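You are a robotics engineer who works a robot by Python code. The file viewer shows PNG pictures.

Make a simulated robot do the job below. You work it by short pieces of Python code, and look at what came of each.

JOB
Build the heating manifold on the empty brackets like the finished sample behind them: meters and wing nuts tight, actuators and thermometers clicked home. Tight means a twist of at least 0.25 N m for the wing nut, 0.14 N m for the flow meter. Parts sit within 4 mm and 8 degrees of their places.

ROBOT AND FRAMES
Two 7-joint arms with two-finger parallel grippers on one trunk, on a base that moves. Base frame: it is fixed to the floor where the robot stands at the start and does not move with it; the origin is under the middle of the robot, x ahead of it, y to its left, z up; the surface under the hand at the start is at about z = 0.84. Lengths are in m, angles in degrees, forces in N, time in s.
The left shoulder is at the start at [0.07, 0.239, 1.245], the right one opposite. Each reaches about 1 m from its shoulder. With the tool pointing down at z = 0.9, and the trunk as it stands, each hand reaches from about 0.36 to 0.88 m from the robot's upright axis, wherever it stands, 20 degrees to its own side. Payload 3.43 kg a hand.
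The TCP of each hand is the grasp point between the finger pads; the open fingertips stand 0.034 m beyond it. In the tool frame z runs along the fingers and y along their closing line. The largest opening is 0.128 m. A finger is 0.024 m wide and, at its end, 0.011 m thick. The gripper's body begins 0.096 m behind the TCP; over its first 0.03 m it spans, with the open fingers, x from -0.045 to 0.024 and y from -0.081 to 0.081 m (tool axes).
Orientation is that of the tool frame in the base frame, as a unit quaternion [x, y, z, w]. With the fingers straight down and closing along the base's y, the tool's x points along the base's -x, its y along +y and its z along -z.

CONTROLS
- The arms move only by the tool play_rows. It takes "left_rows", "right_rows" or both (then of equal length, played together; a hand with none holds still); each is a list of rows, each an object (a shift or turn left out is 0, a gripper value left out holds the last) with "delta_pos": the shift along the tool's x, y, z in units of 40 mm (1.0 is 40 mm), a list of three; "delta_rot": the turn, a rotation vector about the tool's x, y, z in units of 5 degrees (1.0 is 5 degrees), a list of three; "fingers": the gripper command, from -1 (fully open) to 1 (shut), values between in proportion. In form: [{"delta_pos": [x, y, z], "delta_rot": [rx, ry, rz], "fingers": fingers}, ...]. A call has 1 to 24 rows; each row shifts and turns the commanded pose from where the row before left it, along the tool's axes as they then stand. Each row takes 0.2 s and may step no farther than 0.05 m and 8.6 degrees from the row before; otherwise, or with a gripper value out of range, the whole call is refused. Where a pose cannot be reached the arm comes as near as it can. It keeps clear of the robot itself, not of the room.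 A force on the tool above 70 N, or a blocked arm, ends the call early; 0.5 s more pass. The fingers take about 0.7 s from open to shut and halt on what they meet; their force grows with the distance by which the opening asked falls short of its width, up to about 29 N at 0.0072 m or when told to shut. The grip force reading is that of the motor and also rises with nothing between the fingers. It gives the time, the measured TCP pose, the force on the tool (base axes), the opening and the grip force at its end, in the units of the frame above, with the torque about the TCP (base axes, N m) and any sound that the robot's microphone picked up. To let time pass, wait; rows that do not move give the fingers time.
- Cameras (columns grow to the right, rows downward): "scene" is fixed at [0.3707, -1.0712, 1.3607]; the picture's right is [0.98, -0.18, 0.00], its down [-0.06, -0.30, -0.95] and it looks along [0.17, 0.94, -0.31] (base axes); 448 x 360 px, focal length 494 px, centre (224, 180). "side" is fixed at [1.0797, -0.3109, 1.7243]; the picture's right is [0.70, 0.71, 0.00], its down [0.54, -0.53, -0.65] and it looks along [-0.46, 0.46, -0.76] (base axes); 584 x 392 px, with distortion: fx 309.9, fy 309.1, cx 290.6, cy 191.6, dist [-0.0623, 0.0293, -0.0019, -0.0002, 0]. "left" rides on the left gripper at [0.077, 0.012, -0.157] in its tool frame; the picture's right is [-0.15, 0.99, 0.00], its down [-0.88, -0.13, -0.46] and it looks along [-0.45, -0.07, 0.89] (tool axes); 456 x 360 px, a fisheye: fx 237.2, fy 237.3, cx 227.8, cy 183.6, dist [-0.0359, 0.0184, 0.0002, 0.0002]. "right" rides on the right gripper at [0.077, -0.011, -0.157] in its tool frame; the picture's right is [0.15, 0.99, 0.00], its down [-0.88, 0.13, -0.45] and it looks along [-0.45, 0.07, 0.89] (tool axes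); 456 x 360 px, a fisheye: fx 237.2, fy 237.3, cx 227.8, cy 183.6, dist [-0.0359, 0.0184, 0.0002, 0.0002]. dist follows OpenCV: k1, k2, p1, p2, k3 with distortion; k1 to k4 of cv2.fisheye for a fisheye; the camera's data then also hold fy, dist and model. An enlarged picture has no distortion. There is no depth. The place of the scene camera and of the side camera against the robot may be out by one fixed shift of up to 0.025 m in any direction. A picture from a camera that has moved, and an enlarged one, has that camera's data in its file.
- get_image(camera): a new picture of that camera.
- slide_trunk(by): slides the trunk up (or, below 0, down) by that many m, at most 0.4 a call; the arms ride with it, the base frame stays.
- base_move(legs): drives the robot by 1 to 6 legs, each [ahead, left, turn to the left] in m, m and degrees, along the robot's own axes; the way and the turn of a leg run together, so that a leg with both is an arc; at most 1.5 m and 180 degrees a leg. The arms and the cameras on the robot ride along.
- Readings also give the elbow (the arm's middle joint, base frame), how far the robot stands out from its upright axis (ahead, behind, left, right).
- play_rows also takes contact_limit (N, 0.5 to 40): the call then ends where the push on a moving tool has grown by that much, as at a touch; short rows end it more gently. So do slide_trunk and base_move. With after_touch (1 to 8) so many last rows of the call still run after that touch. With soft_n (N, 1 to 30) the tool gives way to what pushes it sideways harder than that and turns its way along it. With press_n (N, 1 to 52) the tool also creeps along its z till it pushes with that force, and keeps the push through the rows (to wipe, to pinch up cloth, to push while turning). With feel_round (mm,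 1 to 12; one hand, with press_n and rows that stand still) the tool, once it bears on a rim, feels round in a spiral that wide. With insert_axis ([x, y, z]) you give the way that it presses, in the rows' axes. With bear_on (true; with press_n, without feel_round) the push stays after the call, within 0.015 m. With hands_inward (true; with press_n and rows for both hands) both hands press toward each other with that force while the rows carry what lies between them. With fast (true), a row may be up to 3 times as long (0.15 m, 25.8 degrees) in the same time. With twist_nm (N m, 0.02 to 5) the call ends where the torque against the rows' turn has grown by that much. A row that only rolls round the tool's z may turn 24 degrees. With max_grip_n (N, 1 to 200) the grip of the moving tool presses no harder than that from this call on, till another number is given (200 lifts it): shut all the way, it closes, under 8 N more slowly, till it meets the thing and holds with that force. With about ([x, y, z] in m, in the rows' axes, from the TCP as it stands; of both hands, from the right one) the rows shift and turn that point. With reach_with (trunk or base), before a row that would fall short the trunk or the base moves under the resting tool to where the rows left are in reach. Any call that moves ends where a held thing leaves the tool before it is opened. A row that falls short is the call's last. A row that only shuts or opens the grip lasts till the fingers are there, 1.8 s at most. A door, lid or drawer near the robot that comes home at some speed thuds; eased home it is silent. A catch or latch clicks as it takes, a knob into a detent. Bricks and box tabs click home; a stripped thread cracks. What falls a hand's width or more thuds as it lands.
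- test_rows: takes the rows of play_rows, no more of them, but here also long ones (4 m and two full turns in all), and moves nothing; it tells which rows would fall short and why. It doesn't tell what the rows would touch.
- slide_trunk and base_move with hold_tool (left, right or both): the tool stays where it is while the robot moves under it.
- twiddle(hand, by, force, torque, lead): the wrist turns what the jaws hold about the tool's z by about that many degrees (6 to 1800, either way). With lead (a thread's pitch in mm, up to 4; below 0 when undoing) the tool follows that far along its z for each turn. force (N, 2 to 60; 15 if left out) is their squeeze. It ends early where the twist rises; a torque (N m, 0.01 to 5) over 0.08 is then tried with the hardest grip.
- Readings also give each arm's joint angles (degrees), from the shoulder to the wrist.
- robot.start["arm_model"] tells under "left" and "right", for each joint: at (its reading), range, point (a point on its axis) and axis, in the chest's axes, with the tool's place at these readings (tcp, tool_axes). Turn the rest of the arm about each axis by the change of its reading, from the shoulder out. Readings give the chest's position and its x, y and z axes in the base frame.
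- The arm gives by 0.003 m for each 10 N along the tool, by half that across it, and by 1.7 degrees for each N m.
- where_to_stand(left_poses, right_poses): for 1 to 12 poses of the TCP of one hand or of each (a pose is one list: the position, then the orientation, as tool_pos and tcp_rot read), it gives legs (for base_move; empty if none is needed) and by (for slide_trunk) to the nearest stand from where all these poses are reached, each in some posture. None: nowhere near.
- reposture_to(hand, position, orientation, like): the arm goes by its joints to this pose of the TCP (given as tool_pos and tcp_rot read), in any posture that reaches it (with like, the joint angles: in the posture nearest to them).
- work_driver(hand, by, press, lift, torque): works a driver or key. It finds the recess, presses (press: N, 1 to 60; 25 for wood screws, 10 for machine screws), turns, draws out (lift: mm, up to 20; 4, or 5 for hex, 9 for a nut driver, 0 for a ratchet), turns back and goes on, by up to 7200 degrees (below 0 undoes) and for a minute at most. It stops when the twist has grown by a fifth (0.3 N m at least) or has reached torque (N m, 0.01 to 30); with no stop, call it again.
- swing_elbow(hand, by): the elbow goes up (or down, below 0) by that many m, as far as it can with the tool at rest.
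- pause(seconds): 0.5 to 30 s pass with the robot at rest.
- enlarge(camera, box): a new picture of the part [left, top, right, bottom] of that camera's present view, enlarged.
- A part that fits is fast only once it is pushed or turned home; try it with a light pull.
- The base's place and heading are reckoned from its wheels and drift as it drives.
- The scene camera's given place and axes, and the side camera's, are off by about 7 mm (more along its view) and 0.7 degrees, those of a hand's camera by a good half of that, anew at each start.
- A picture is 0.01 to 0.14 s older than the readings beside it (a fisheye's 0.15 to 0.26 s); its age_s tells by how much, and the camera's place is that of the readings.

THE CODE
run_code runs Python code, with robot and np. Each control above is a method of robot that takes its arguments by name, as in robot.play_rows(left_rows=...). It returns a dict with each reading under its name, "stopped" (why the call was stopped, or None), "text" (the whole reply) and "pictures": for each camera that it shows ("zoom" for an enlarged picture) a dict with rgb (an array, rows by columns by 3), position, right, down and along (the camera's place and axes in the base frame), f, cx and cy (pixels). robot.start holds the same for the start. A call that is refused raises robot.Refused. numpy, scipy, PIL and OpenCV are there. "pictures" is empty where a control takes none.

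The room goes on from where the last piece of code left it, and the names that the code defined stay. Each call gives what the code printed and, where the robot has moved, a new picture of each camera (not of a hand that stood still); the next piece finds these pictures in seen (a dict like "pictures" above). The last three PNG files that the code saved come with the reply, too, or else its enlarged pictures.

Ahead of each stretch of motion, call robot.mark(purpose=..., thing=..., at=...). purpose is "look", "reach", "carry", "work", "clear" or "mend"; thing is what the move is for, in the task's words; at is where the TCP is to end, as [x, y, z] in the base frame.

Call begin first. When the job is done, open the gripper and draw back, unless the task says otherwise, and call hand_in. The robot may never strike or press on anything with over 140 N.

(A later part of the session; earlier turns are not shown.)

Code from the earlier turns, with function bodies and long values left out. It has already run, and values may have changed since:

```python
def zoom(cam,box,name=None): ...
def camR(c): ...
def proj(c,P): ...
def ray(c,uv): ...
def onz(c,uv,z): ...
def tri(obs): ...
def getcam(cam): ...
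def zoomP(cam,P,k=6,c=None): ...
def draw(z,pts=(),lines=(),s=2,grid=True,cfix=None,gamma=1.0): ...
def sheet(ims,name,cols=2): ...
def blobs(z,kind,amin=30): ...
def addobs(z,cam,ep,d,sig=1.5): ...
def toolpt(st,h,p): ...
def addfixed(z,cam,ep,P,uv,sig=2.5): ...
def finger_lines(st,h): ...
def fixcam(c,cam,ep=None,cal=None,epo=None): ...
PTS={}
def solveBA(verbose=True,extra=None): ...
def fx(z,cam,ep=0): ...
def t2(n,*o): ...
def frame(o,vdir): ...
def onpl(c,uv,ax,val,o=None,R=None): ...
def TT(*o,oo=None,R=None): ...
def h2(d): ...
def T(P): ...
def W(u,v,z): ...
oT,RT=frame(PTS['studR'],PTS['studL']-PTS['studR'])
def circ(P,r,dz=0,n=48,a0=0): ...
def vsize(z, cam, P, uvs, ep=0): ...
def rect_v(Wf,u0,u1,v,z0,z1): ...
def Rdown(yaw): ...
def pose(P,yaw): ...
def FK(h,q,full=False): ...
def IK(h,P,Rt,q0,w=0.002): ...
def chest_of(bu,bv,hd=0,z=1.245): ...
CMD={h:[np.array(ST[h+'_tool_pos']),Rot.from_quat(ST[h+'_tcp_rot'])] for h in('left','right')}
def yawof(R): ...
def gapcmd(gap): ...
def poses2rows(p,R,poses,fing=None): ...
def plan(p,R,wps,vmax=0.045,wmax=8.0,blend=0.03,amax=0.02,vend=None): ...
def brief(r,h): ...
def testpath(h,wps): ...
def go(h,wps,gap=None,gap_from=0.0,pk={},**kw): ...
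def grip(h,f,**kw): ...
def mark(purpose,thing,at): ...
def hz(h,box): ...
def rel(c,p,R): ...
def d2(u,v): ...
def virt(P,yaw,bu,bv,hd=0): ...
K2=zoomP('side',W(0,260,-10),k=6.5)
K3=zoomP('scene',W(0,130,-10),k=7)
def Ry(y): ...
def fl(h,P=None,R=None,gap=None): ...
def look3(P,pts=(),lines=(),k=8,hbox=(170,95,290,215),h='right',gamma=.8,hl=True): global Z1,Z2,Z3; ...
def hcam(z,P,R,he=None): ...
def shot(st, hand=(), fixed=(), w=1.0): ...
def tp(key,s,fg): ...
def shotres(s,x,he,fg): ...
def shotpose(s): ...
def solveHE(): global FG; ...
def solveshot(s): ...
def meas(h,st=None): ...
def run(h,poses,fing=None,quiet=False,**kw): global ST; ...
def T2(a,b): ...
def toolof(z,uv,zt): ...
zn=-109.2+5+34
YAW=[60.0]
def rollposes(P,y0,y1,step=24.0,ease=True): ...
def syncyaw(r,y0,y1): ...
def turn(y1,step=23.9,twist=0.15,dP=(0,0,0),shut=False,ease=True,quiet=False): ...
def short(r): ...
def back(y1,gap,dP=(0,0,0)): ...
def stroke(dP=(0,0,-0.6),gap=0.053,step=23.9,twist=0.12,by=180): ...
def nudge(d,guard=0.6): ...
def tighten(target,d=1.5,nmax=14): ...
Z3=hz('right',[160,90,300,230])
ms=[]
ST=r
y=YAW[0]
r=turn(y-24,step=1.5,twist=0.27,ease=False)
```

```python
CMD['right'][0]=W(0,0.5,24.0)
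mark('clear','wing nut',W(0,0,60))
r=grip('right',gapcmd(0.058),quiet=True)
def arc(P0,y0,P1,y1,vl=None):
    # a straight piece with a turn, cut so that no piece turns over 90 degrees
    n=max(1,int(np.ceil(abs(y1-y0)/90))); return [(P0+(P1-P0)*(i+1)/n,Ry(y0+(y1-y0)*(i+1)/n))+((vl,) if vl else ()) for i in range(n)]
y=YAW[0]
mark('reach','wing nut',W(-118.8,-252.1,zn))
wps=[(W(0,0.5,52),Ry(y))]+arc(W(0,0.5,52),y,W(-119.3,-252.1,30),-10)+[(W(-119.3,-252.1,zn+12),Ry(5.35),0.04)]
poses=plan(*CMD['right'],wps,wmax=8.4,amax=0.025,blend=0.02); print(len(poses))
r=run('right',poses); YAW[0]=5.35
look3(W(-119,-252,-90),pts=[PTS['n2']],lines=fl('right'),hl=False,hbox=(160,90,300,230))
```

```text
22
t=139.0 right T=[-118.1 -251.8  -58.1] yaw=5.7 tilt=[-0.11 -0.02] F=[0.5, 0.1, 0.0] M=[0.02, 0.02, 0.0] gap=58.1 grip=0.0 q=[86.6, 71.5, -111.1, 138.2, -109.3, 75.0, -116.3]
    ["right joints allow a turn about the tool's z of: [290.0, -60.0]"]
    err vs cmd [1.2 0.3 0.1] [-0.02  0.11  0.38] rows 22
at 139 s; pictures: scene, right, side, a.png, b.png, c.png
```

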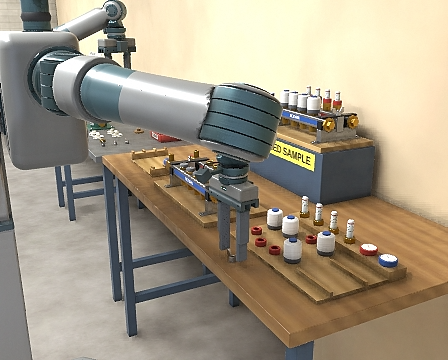

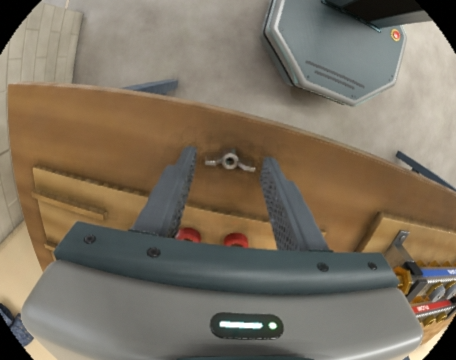

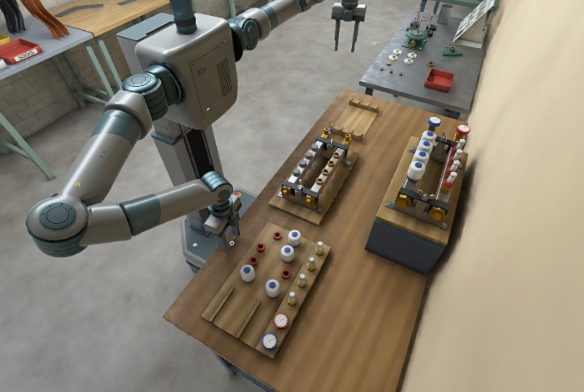

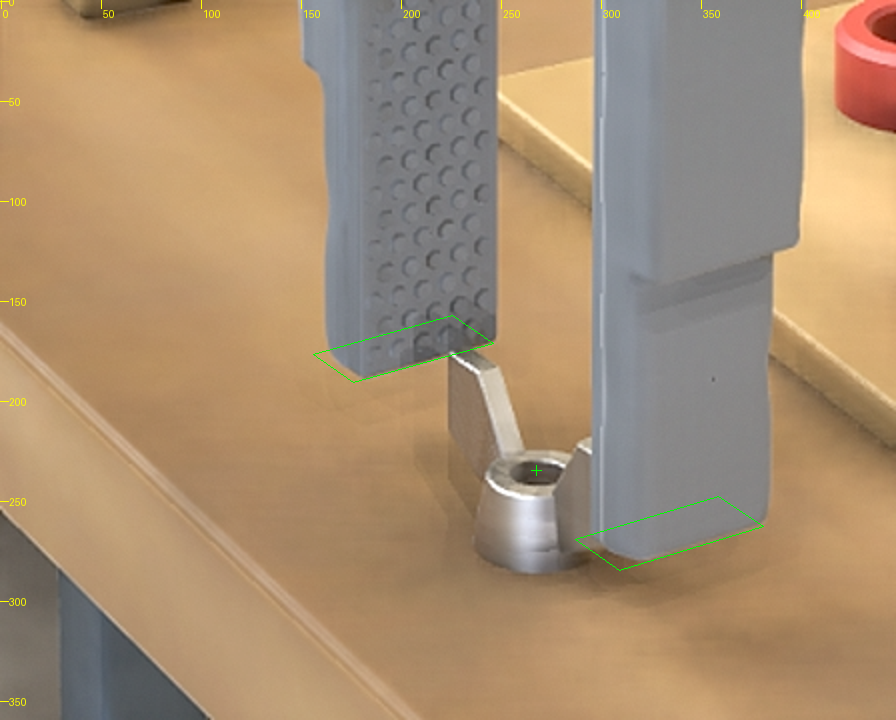

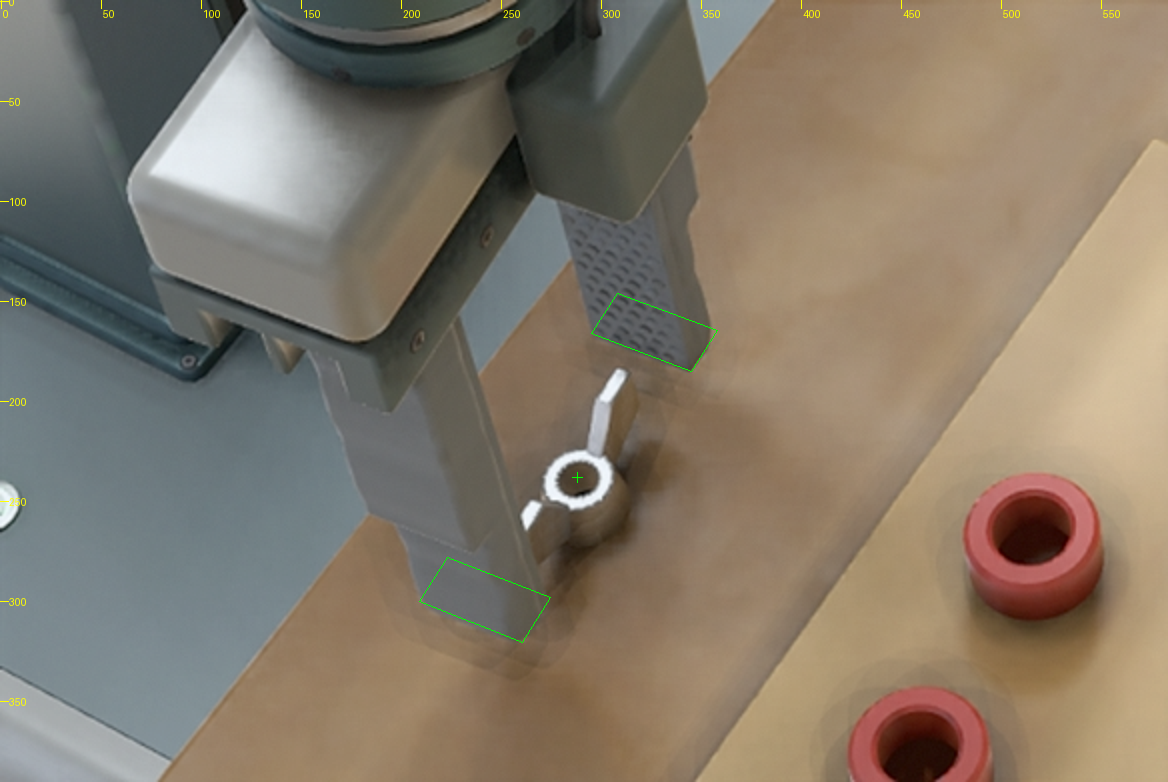

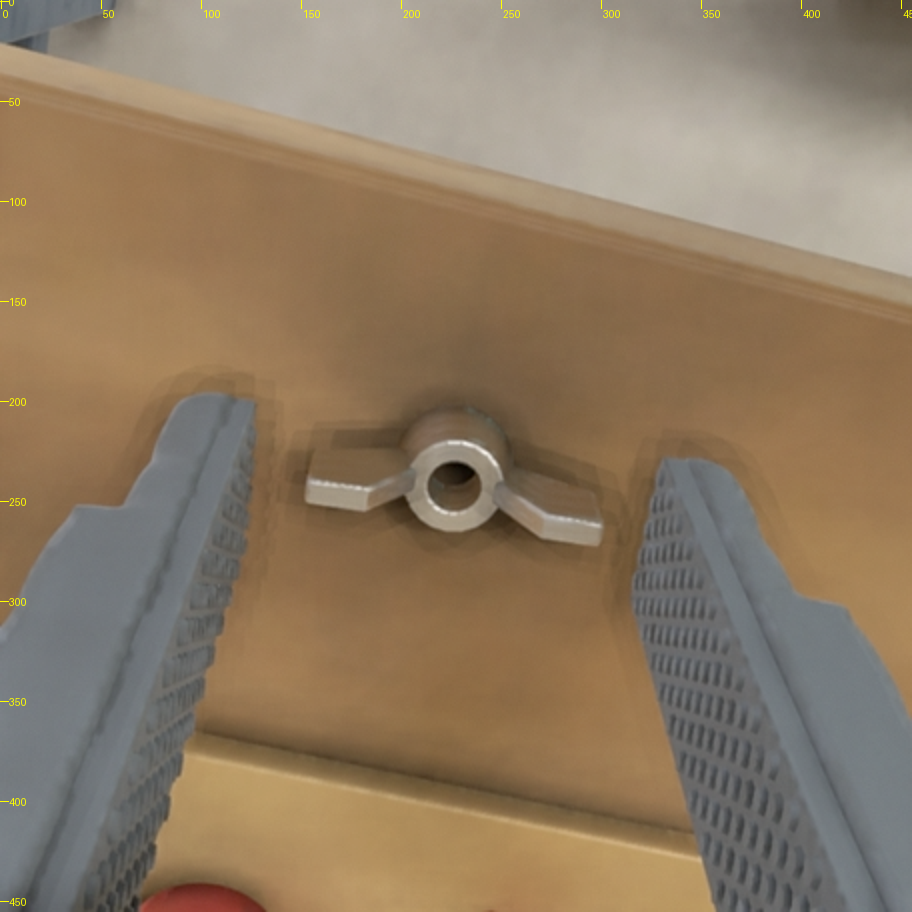

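```python
hub=toolof(Z3,d2(454,485),39.7); print(hub,toolof(Z3,d2(306,494),29.7),toolof(Z3,d2(601,533),29.7))
P,R=CMD['right']; P1=P+R.apply([hub[0]/1000*0.8,hub[1]/1000*0.8,0.012])
poses=plan(P,R,[(P1,R)],amax=0.008)
r=run('right',poses+[(P1,R),(P1,R)],[None]*(len(poses)+1)+[1.0])
Zg=hz('right',[160,90,300,230])
mark('carry','wing nut',W(0,270,29))
P0=T(CMD['right'][0])
r=go('right',[(W(P0[0],P0[1],50),Ry(5.35),0.04),(W(-0.5,270.3,68),Ry(70)),(W(-0.5,270.3,44),Ry(70),0.02)],pk=dict(blend=0.03,amax=0.02)); YAW[0]=70
look3(W(0,270,5),pts=[PTS['studL']],lines=fl('right'),hl=False,hbox=(150,70,310,230))
```

```text
[ 0.9921  0.6975 39.7   ] [  0.5443 -20.8067  29.7   ] [ 0.5216 22.3164 29.7   ]
t=141.0 right T=[-118.1 -252.5  -70.9] yaw=5.6 tilt=[-0.41 -0.31] F=[-0.6, -0.7, -0.3] M=[0.01, 0.0, -0.01] gap=42.9 grip=29.1 q=[85.2, 70.8, -111.4, 137.3, -110.5, 74.2, -116.0]
    ["right joints allow a turn about the tool's z of: [290.0, -60.0]"]
    err vs cmd [ 2.1 -0.9 -0.7] [-0.31  0.41  0.27] rows 5
t=145.2 right T=[ -1.7 270.6  42.6] yaw=70.5 tilt=[-0.01 -0.32] F=[-0.3, -0.4, 0.3] M=[0.03, -0.05, 0.04] gap=42.9 grip=29.1 q=[94.2, -6.5, -97.0, 89.6, -85.8, 82.7, -154.8]
    ["right joints allow a turn about the tool's z of: [340.0, -10.0]"]
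    err vs cmd [-1.2  0.3 -1.4] [-0.32  0.01  0.52] rows 18
at 145 s; pictures: scene, right, side, a.png, b.png, c.png
```

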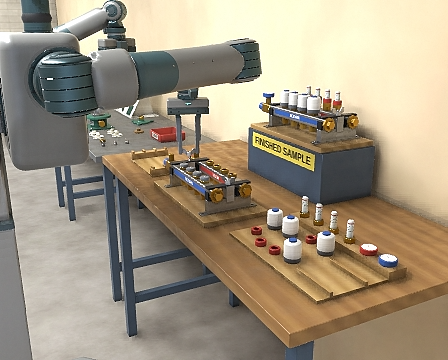

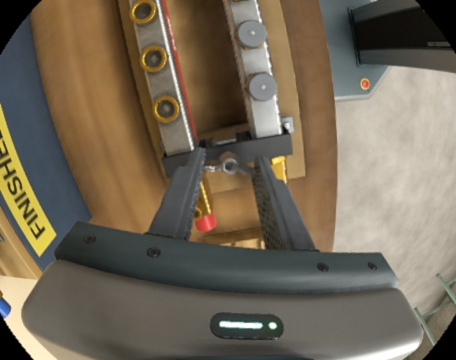

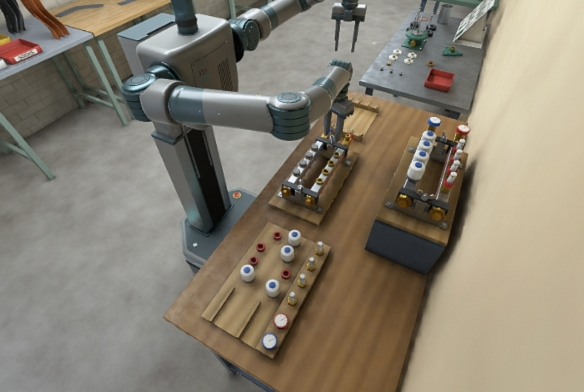

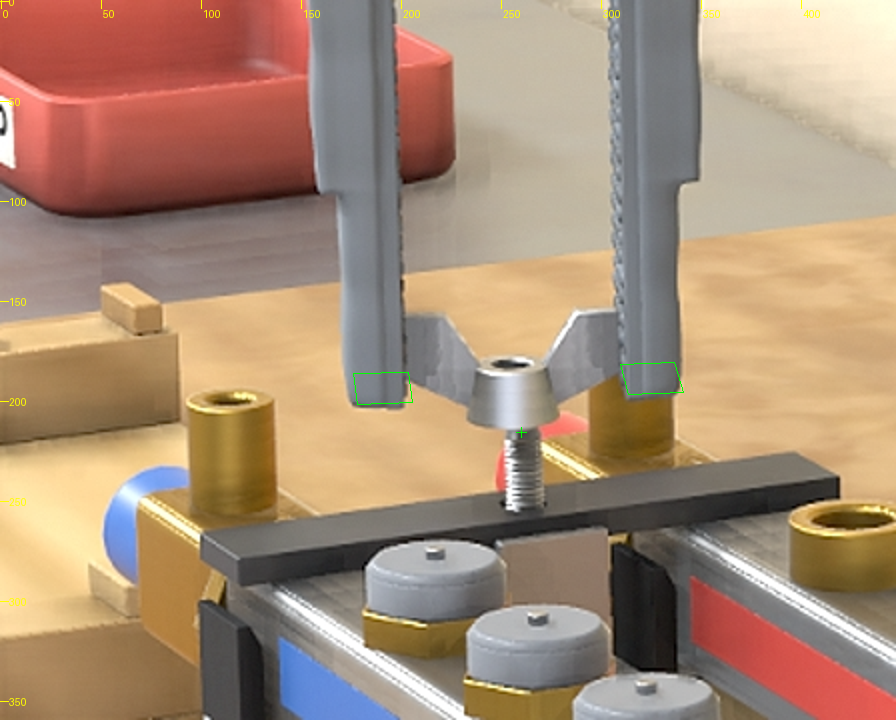

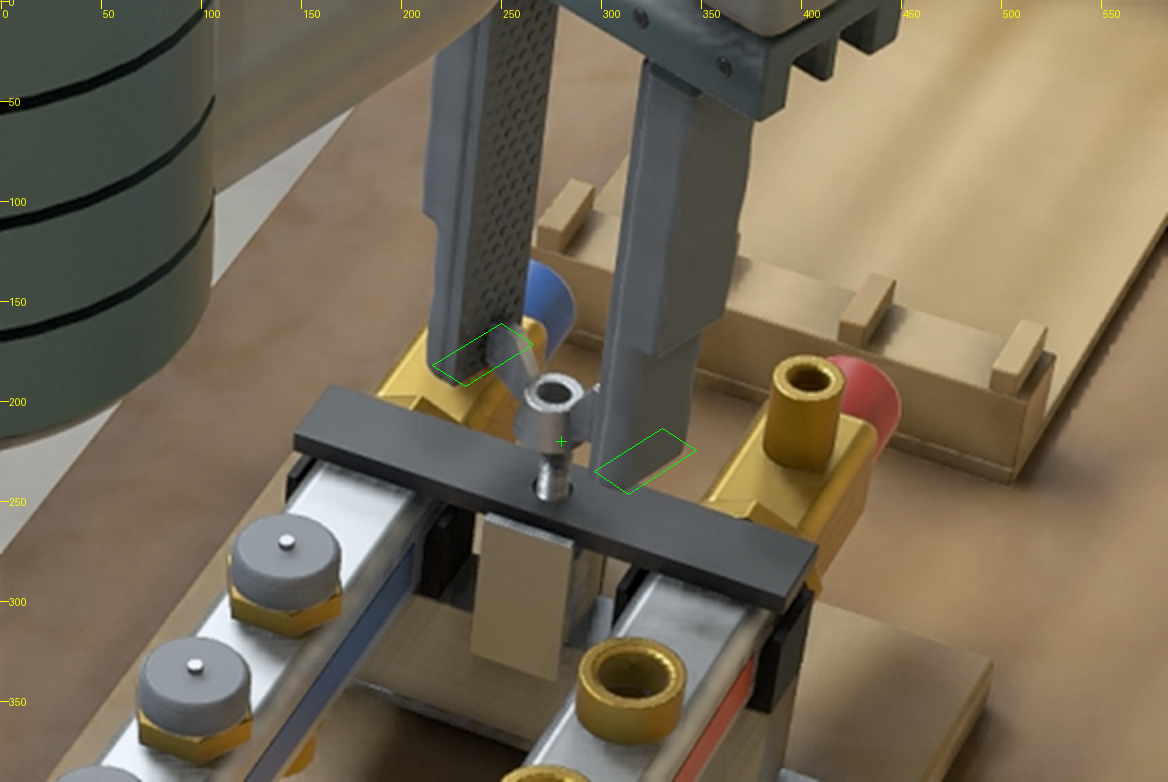

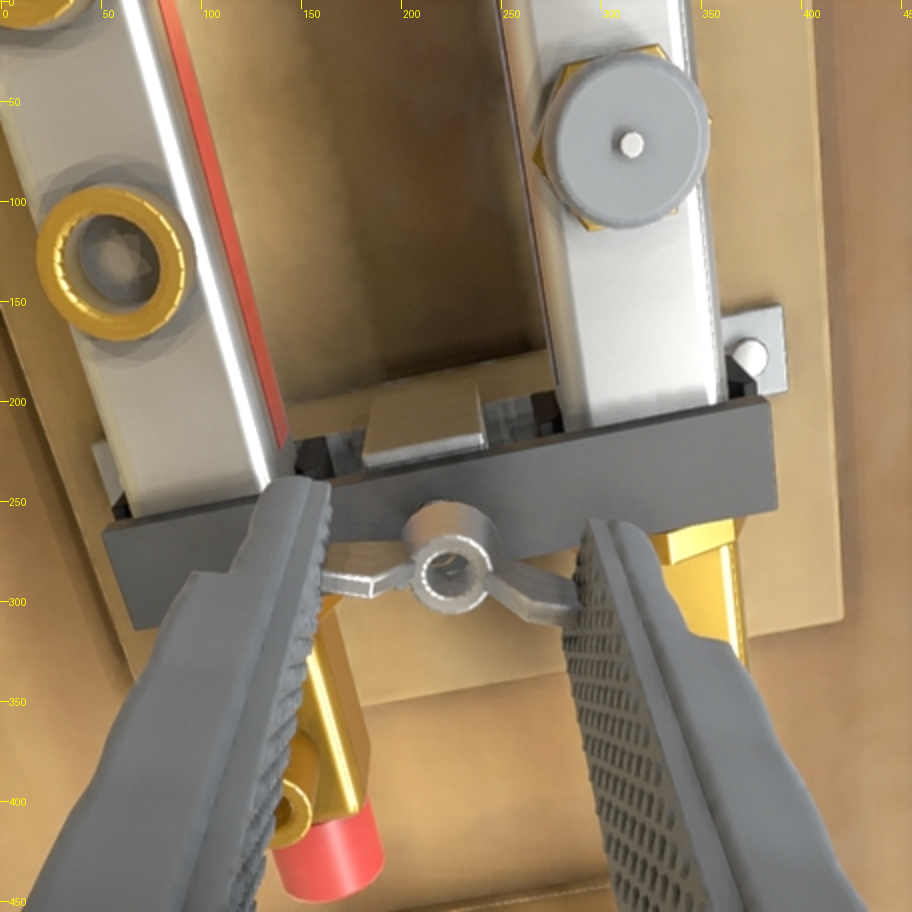

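```python
hb=T2((511,363),(553,393)); stl=TT((K3,'scene',d2(246,212)),(K2,'side',d2(589,373))); print(hb,stl)
print('stud foot',T2((525,505),(553,490)))
s=shot(ST,hand=[(Z3,h2({'sLf':(749,357),'F4':(111,263),'V4':(631,144),('f',1,-1):(330,485),('f',1,1):(588,520)}))]); P,R=solveshot(s)
hub=toolof(Z3,d2(451,574),27.5); print(hub,T(P+R.apply(hub/1000)))
```

```text
(array([ -2.8, 268.1,  15.1]), [0.1, 0.1]) (array([ -0.3, 269.7,   0.4]), [0.2, 0.2])
stud foot (array([ -0.2, 269.1, -15. ]), [0.1, 0.1])
true TCP [ -2.2 269.3  44.6] yaw 70.41 tilt(u,v) [-0.19 -0.34] true-cmd [-1.7 -1.   0.6] true-read [-0.5 -1.3  2. ] max res 1.2
[ 0.9369  0.164  27.5   ] [ -2.7881 268.319   17.0954]
at 145 s; pictures: none, as the robot has not moved
```

```python
CMD['right'][0]=W(-2.4,268.4,43)
r=go('right',[(W(-0.3,269.4,42.6),Ry(70)),(W(-0.3,269.4,25),Ry(70))],pk=dict(vmax=0.002,blend=0.0005,amax=0.01),contact_limit=4)
look3(W(0,270,5),pts=[PTS['studL']],lines=fl('right'),hl=False,hbox=(150,70,310,230))
```

```text
t=147.6 right T=[ -0.7 272.   29.6] yaw=70.3 tilt=[-0.01 -0.49] F=[1.8, -2.2, 0.1] M=[-0.01, -0.05, 0.01] gap=42.9 grip=28.8 q=[93.1, -6.8, -97.9, 89.0, -86.8, 82.1, -155.1] STOP: stopped in row 10 (right hand): the force on the tool changed by as much as was asked; the commanded pose now lies on the row's line, as far along as the tool got
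    ["right joints allow a turn about the tool's z of: [330.0, -10.0]", "stopped in row 10 (right hand): the force on the tool changed by as much as was asked; the commanded pose now lies on the row's line, as far along as the tool got"]
    err vs cmd [-0.4  2.6  0. ] [-0.49  0.01  0.28] rows 10
at 148 s; pictures: scene, right, side, a.png, b.png, c.png
```

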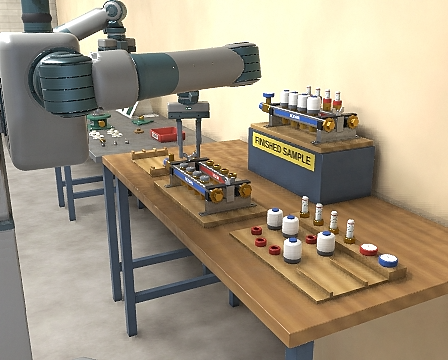

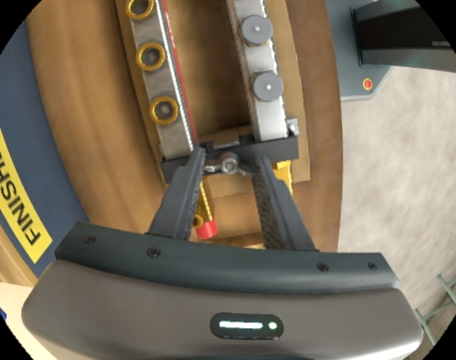

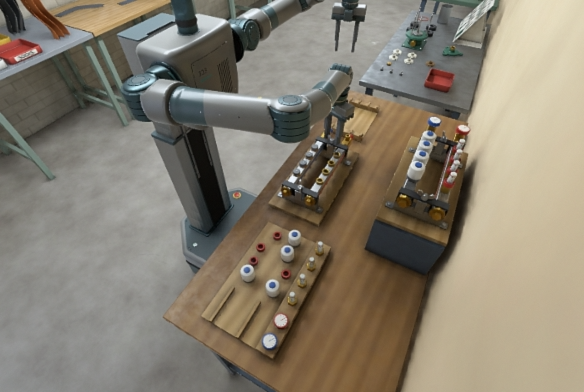

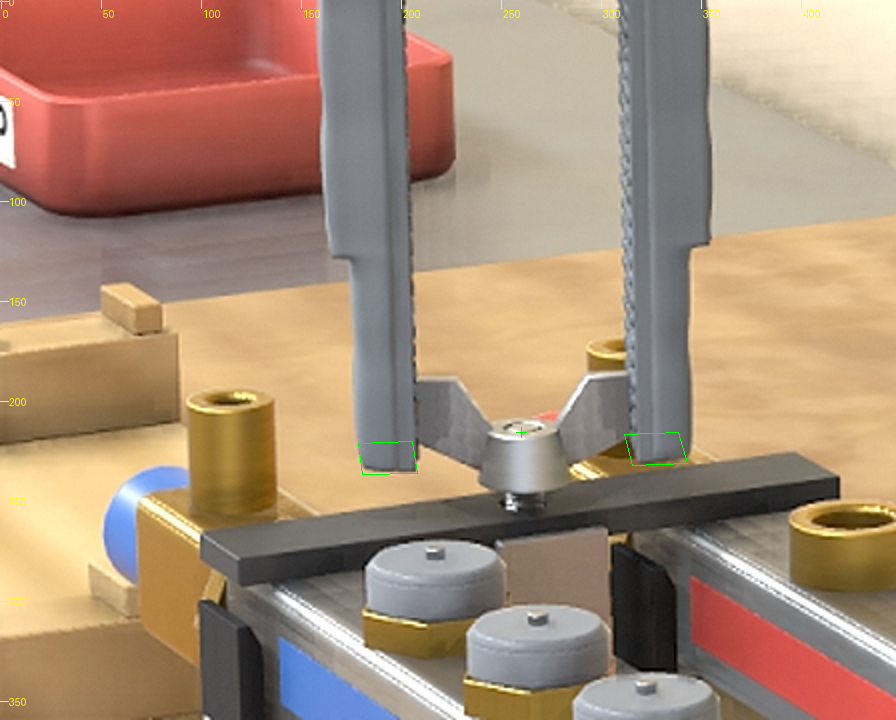

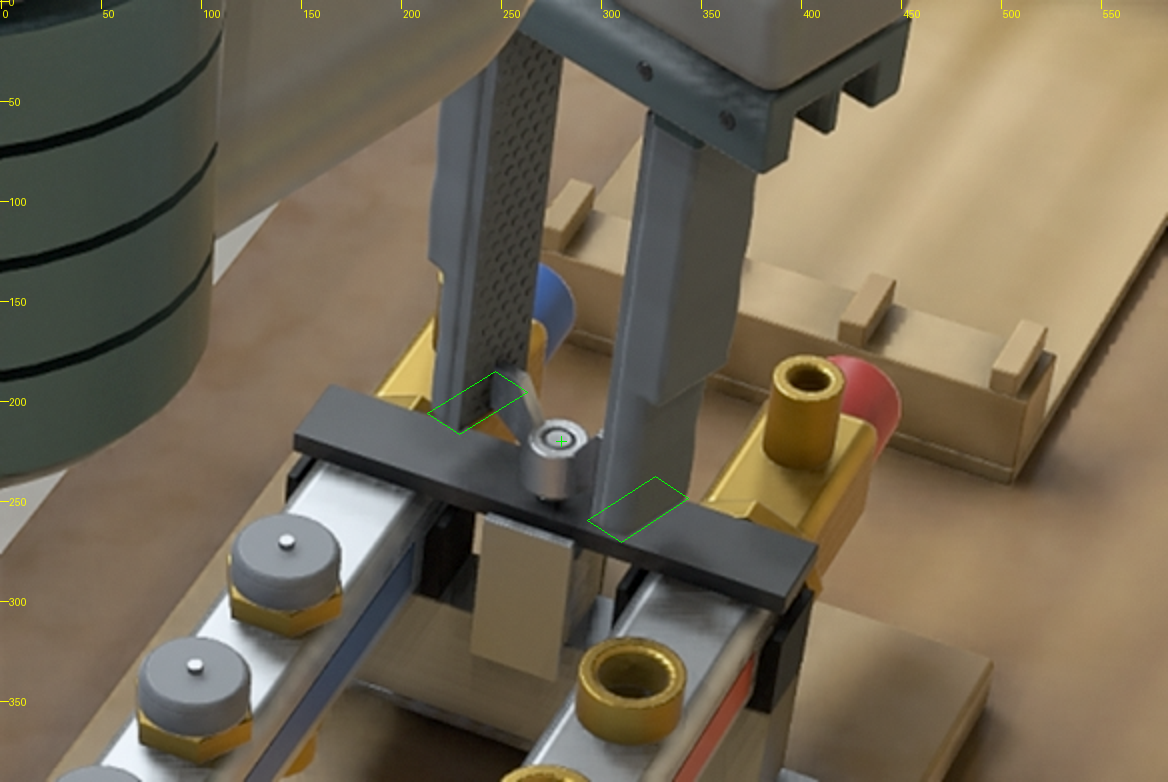

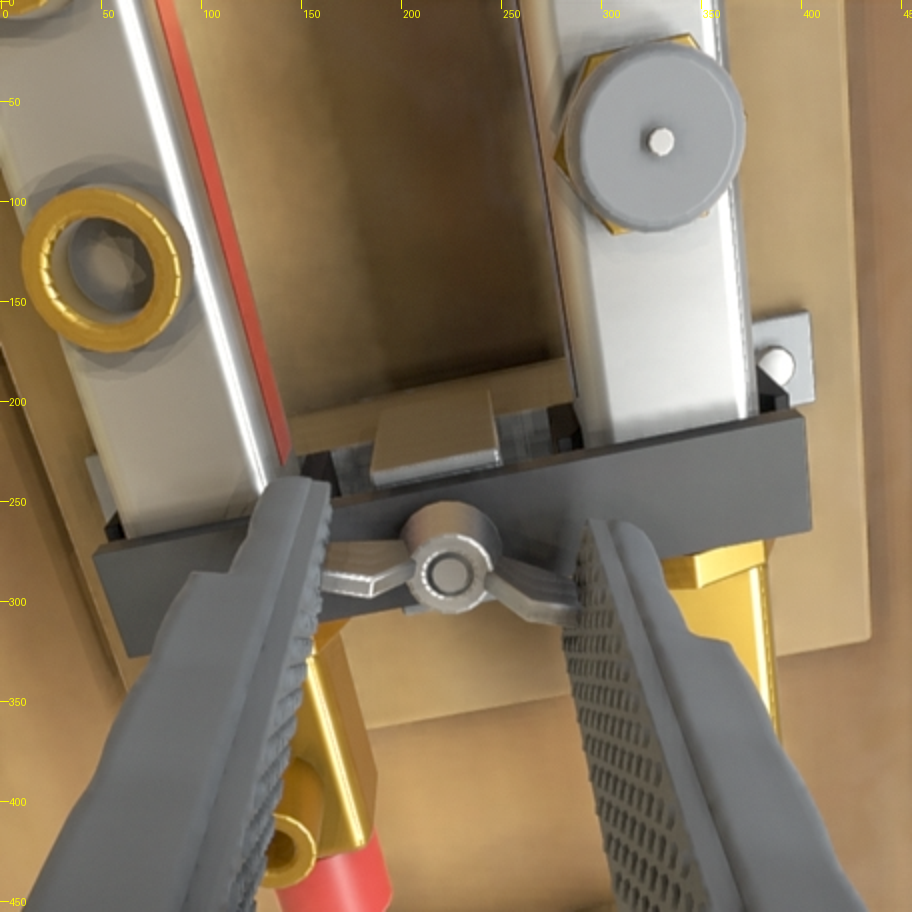

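```python
mark('work','wing nut',W(0,270,24))
r=turn(-240,dP=(0,-0.7,-1.2))
def ease(r,k=0.1,dz=-0.6):
    F=RT@np.array(r['right_ft_force']); return (float(np.clip(F[0]*k,-.6,.6)),float(np.clip(F[1]*k,-.6,.6)),dz)
for i in range(5):
    if r['stopped']: break
    r=stroke(dP=ease(r,0.07))
look3(W(0,270,5),lines=[circ(W(-0.25,269.4,-15.2),9)],hl=False,hbox=(150,70,310,230))
```

```text
t=151.2 T=[  1.2 271.9  27.5] cmd=[ -0.3 268.7  28.4] yaw=-240.0 Fuvz=[3.1 0.6 0.8] M=[0.02, -0.06, 0.02] gap=42.9 grip=28.7 j7=153.5 
t=157.1 T=[ -0.2 270.7  27.3] cmd=[ -0.1 268.7  27.8] yaw=-240.0 Fuvz=[-0.3 -3.4  0.7] M=[0.24, -0.21, 0.04] gap=42.9 grip=29.0 j7=153.8 
t=163.0 T=[ -0.4 271.   27. ] cmd=[ -0.1 268.5  27.2] yaw=-240.0 Fuvz=[-1.2  1.   0.1] M=[0.26, -0.14, 0.01] gap=42.6 grip=29.0 j7=153.4 
t=168.9 T=[ -0.1 270.   25.4] cmd=[ -0.2 268.6  26.6] yaw=-240.0 Fuvz=[ 1.7 -0.6 -0.1] M=[0.26, -0.19, 0.07] gap=42.8 grip=29.1 j7=153.9 
t=174.8 T=[ -0.3 270.9  25.1] cmd=[ -0.1 268.5  26. ] yaw=-240.0 Fuvz=[ 1.9 -0.4  0.1] M=[0.29, -0.21, 0.03] gap=42.8 grip=28.9 j7=153.9 
t=180.7 T=[  0.5 271.4  24. ] cmd=[  0.1 268.5  25.4] yaw=-240.0 Fuvz=[-2.  -2.2 -0.3] M=[0.25, -0.13, 0.04] gap=42.8 grip=29.3 j7=153.6
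at 181 s; pictures: scene, right, side, a.png, b.png, c.png
```

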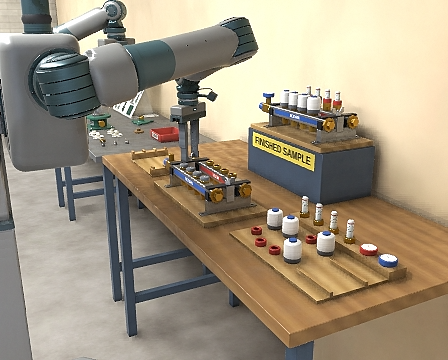

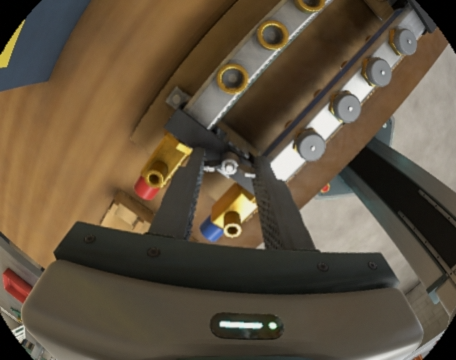

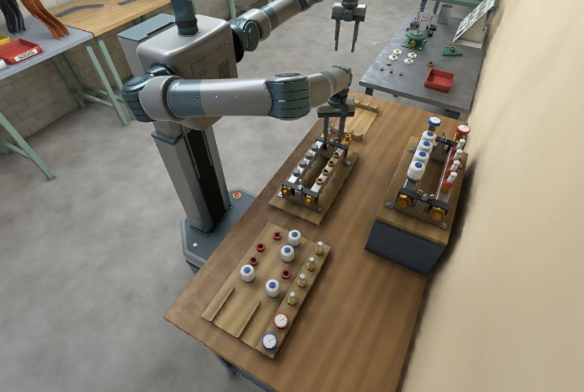

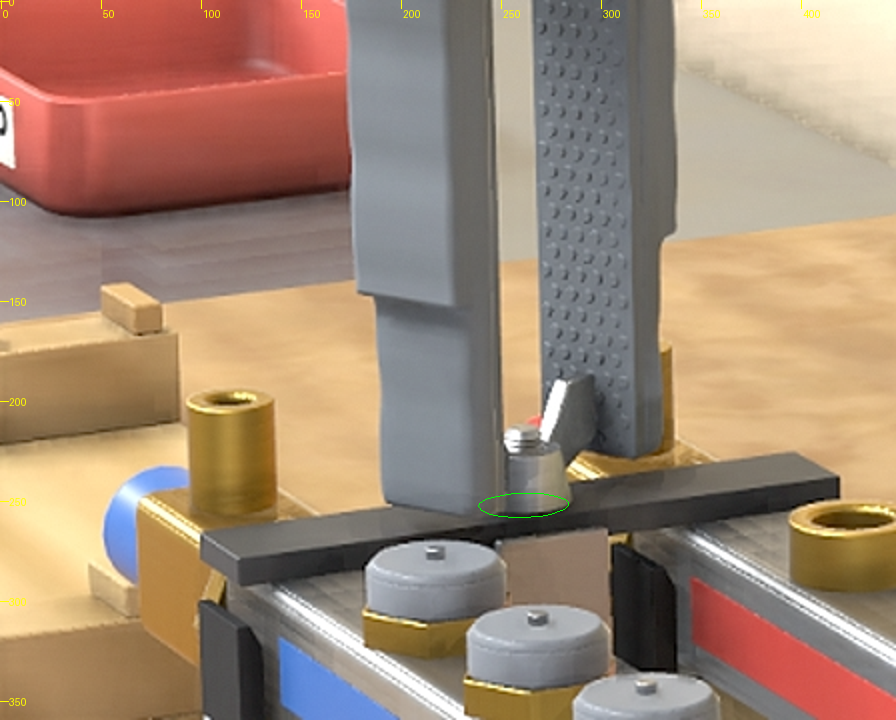

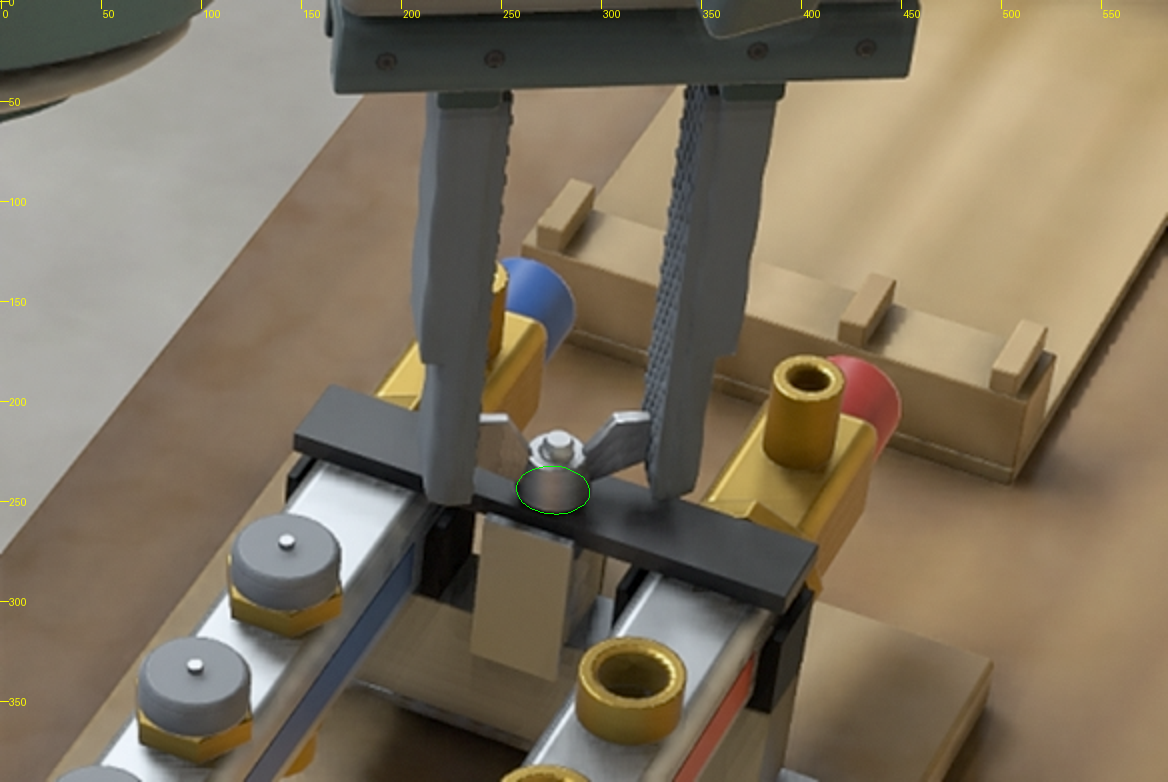

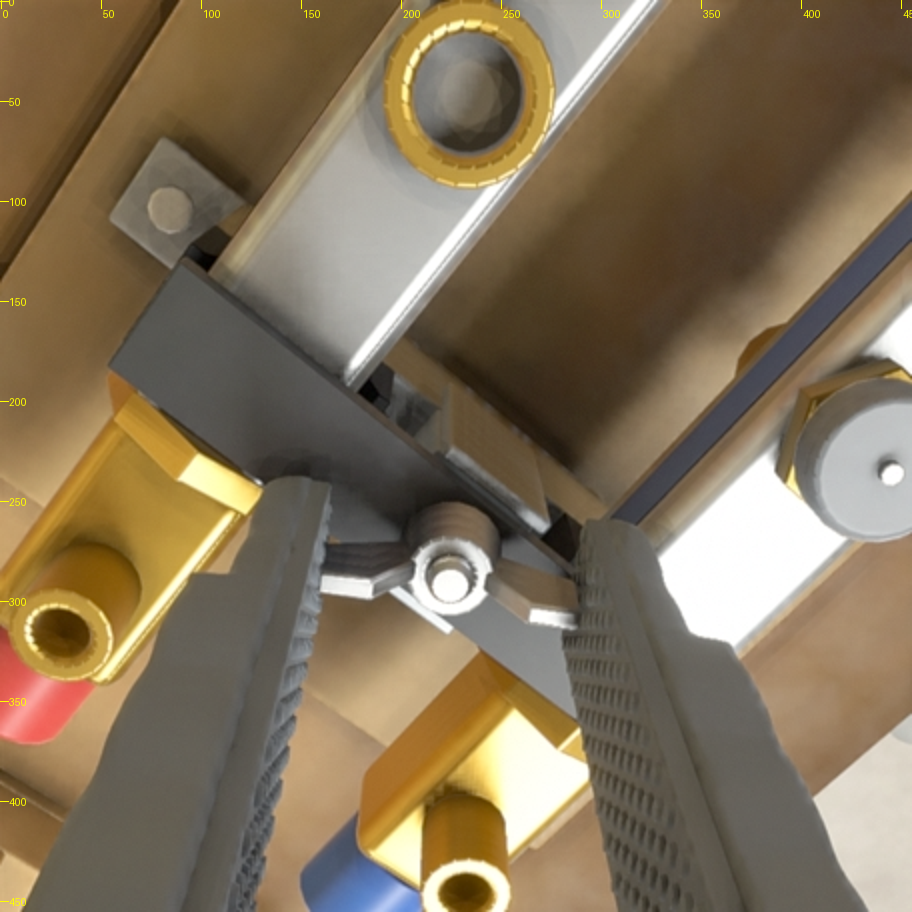

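```python
r=stroke(dP=(-0.1,0,-0.6),step=14,twist=0.12)
if not r['stopped']: r=stroke(dP=(0,0,-0.3),step=8.3,twist=0.18)
```

```text
t=187.6 T=[  0.5 271.6  23.3] cmd=[ -0.  268.5  24.8] yaw=-240.0 Fuvz=[ 0.6 -2.4 -0.3] M=[0.23, -0.17, 0.03] gap=43.0 grip=28.8 j7=154.0 
t=193.5 T=[  1.8 270.6  24.3] cmd=[ -0.  268.5  24.5] yaw=-121.8 Fuvz=[-0.7  3.6  0.3] M=[0.06, -0.01, -0.18] gap=43.3 grip=28.9 j7=36.4 ['stopped in row 10 (right hand): the torque grew by the amount asked; the commanded pose is now the measured one']
at 194 s; pictures: scene, right, side
```

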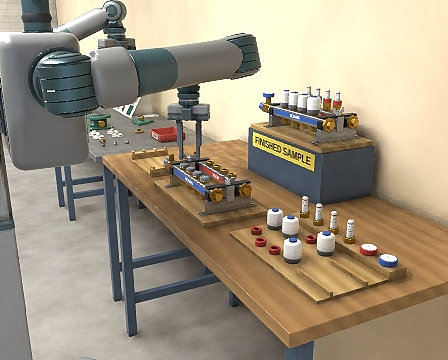

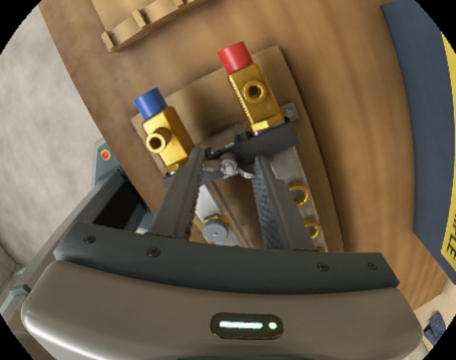

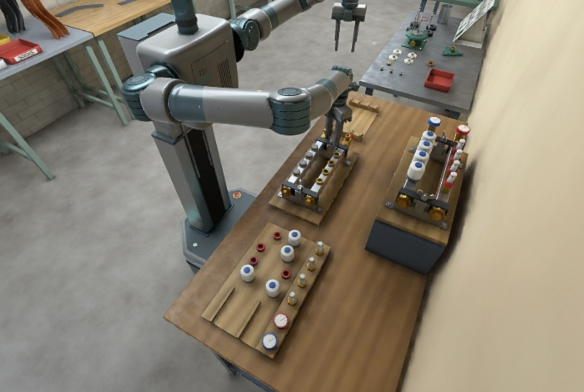

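```python
r=nudge(15)
if r['right_ft_torque'][2]<0.37: hist=tighten(0.37,d=6,nmax=3)
Z3=hz('right',[160,90,300,230]); draw(Z3,gamma=.8).save('a.png')
```

```text
t=195.3 T=[  1.9 270.5  24.3] cmd=[ -0.  268.5  24.5] yaw=-136.8 Fuvz=[2.7 1.7 0.1] M=[0.06, -0.12, 0.32] gap=43.3 grip=28.7 j7=50.2 
t=196.2 T=[  1.6 270.2  24.3] cmd=[ -0.  268.5  24.5] yaw=-142.8 Fuvz=[1.8 1.8 0. ] M=[0.04, -0.08, 0.39] gap=43.3 grip=29.4 j7=56.1
at 196 s; pictures: scene, right, side, a.png
```

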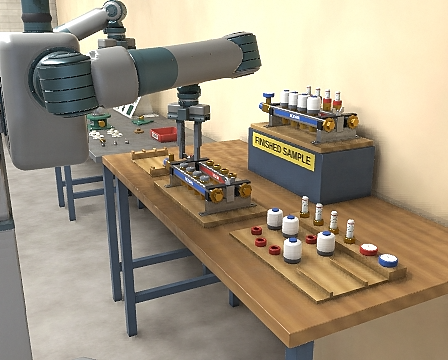

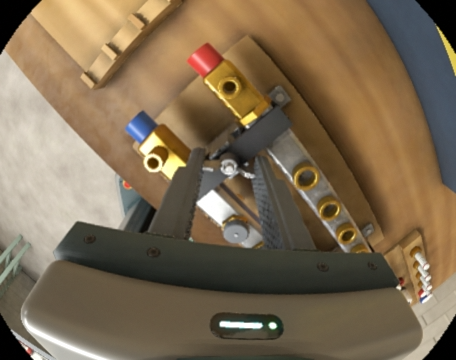

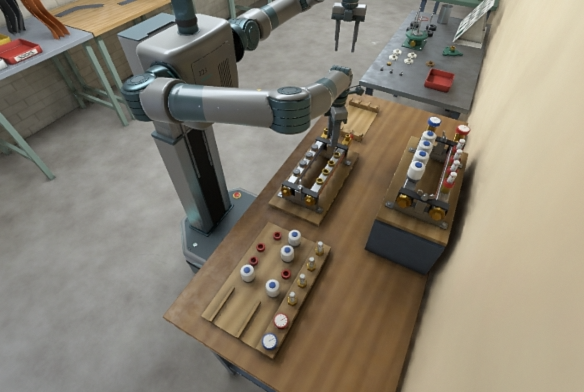

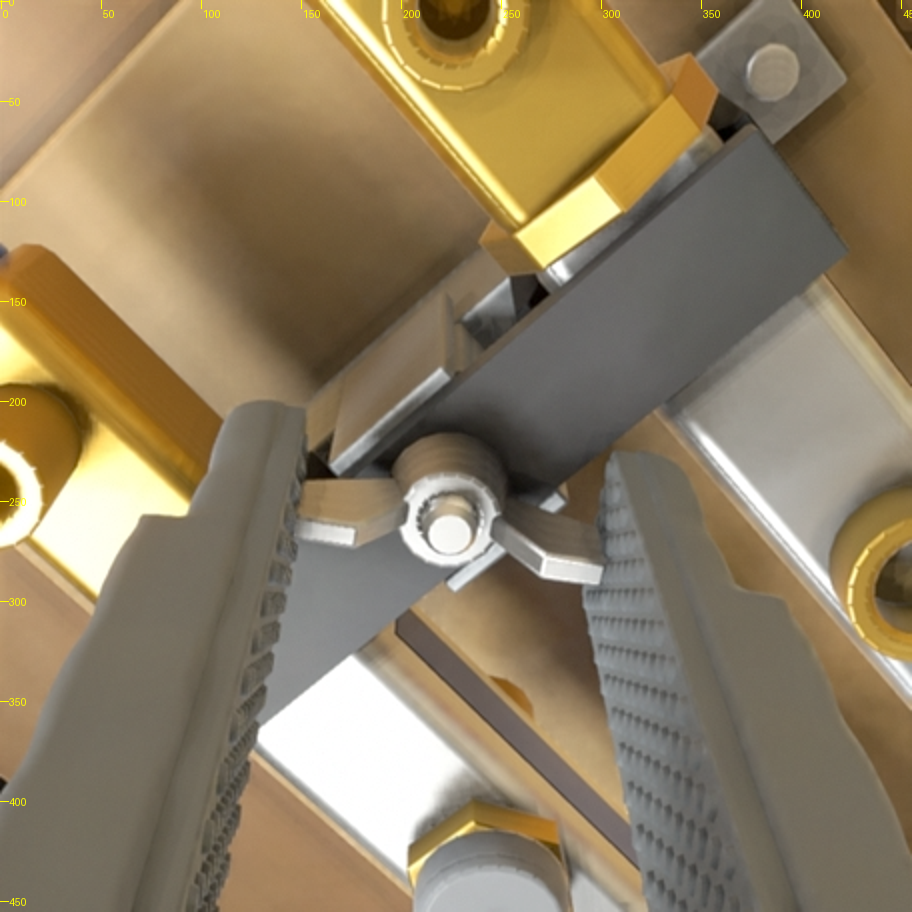

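```python
CMD['right'][0]=W(1.0,270,24.3)
mark('clear','wing nut',W(0,270,60))
r=grip('right',gapcmd(0.056),quiet=True)
y=YAW[0]
M=[T(PTS['m%d'%i]) for i in(1,2,3,4)]
m=M[0]
mark('reach','flow meter',W(m[0],m[1],-48))
wps=[(W(1,270,62),Ry(y))]+[(W(m[0],m[1],45),Ry(-60)),(W(m[0],m[1],-36),Ry(-60),0.03)]
r=go('right',wps,gap=0.038,gap_from=0.3,pk=dict(blend=0.03,amax=0.02)); YAW[0]=-60
look3(W(m[0],m[1],-60),pts=[PTS['m1']],lines=fl('right'),hl=False,hbox=(160,90,300,230))
```

```text
t=200.5 right T=[ 153.4 -151.2  -37. ] yaw=-59.2 tilt=[-0.3  -0.13] F=[0.1, -0.8, -0.7] M=[-0.01, 0.02, -0.04] gap=38.2 grip=0.0 q=[89.8, 38.7, -104.6, 91.4, -90.5, 75.4, -68.0]
    ["right joints allow a turn about the tool's z of: [240.0, -100.0]"]
    err vs cmd [ 4.1  3.8 -1. ] [-0.13  0.3   0.8 ] rows 16
at 200 s; pictures: scene, right, side, a.png, b.png, c.png
```

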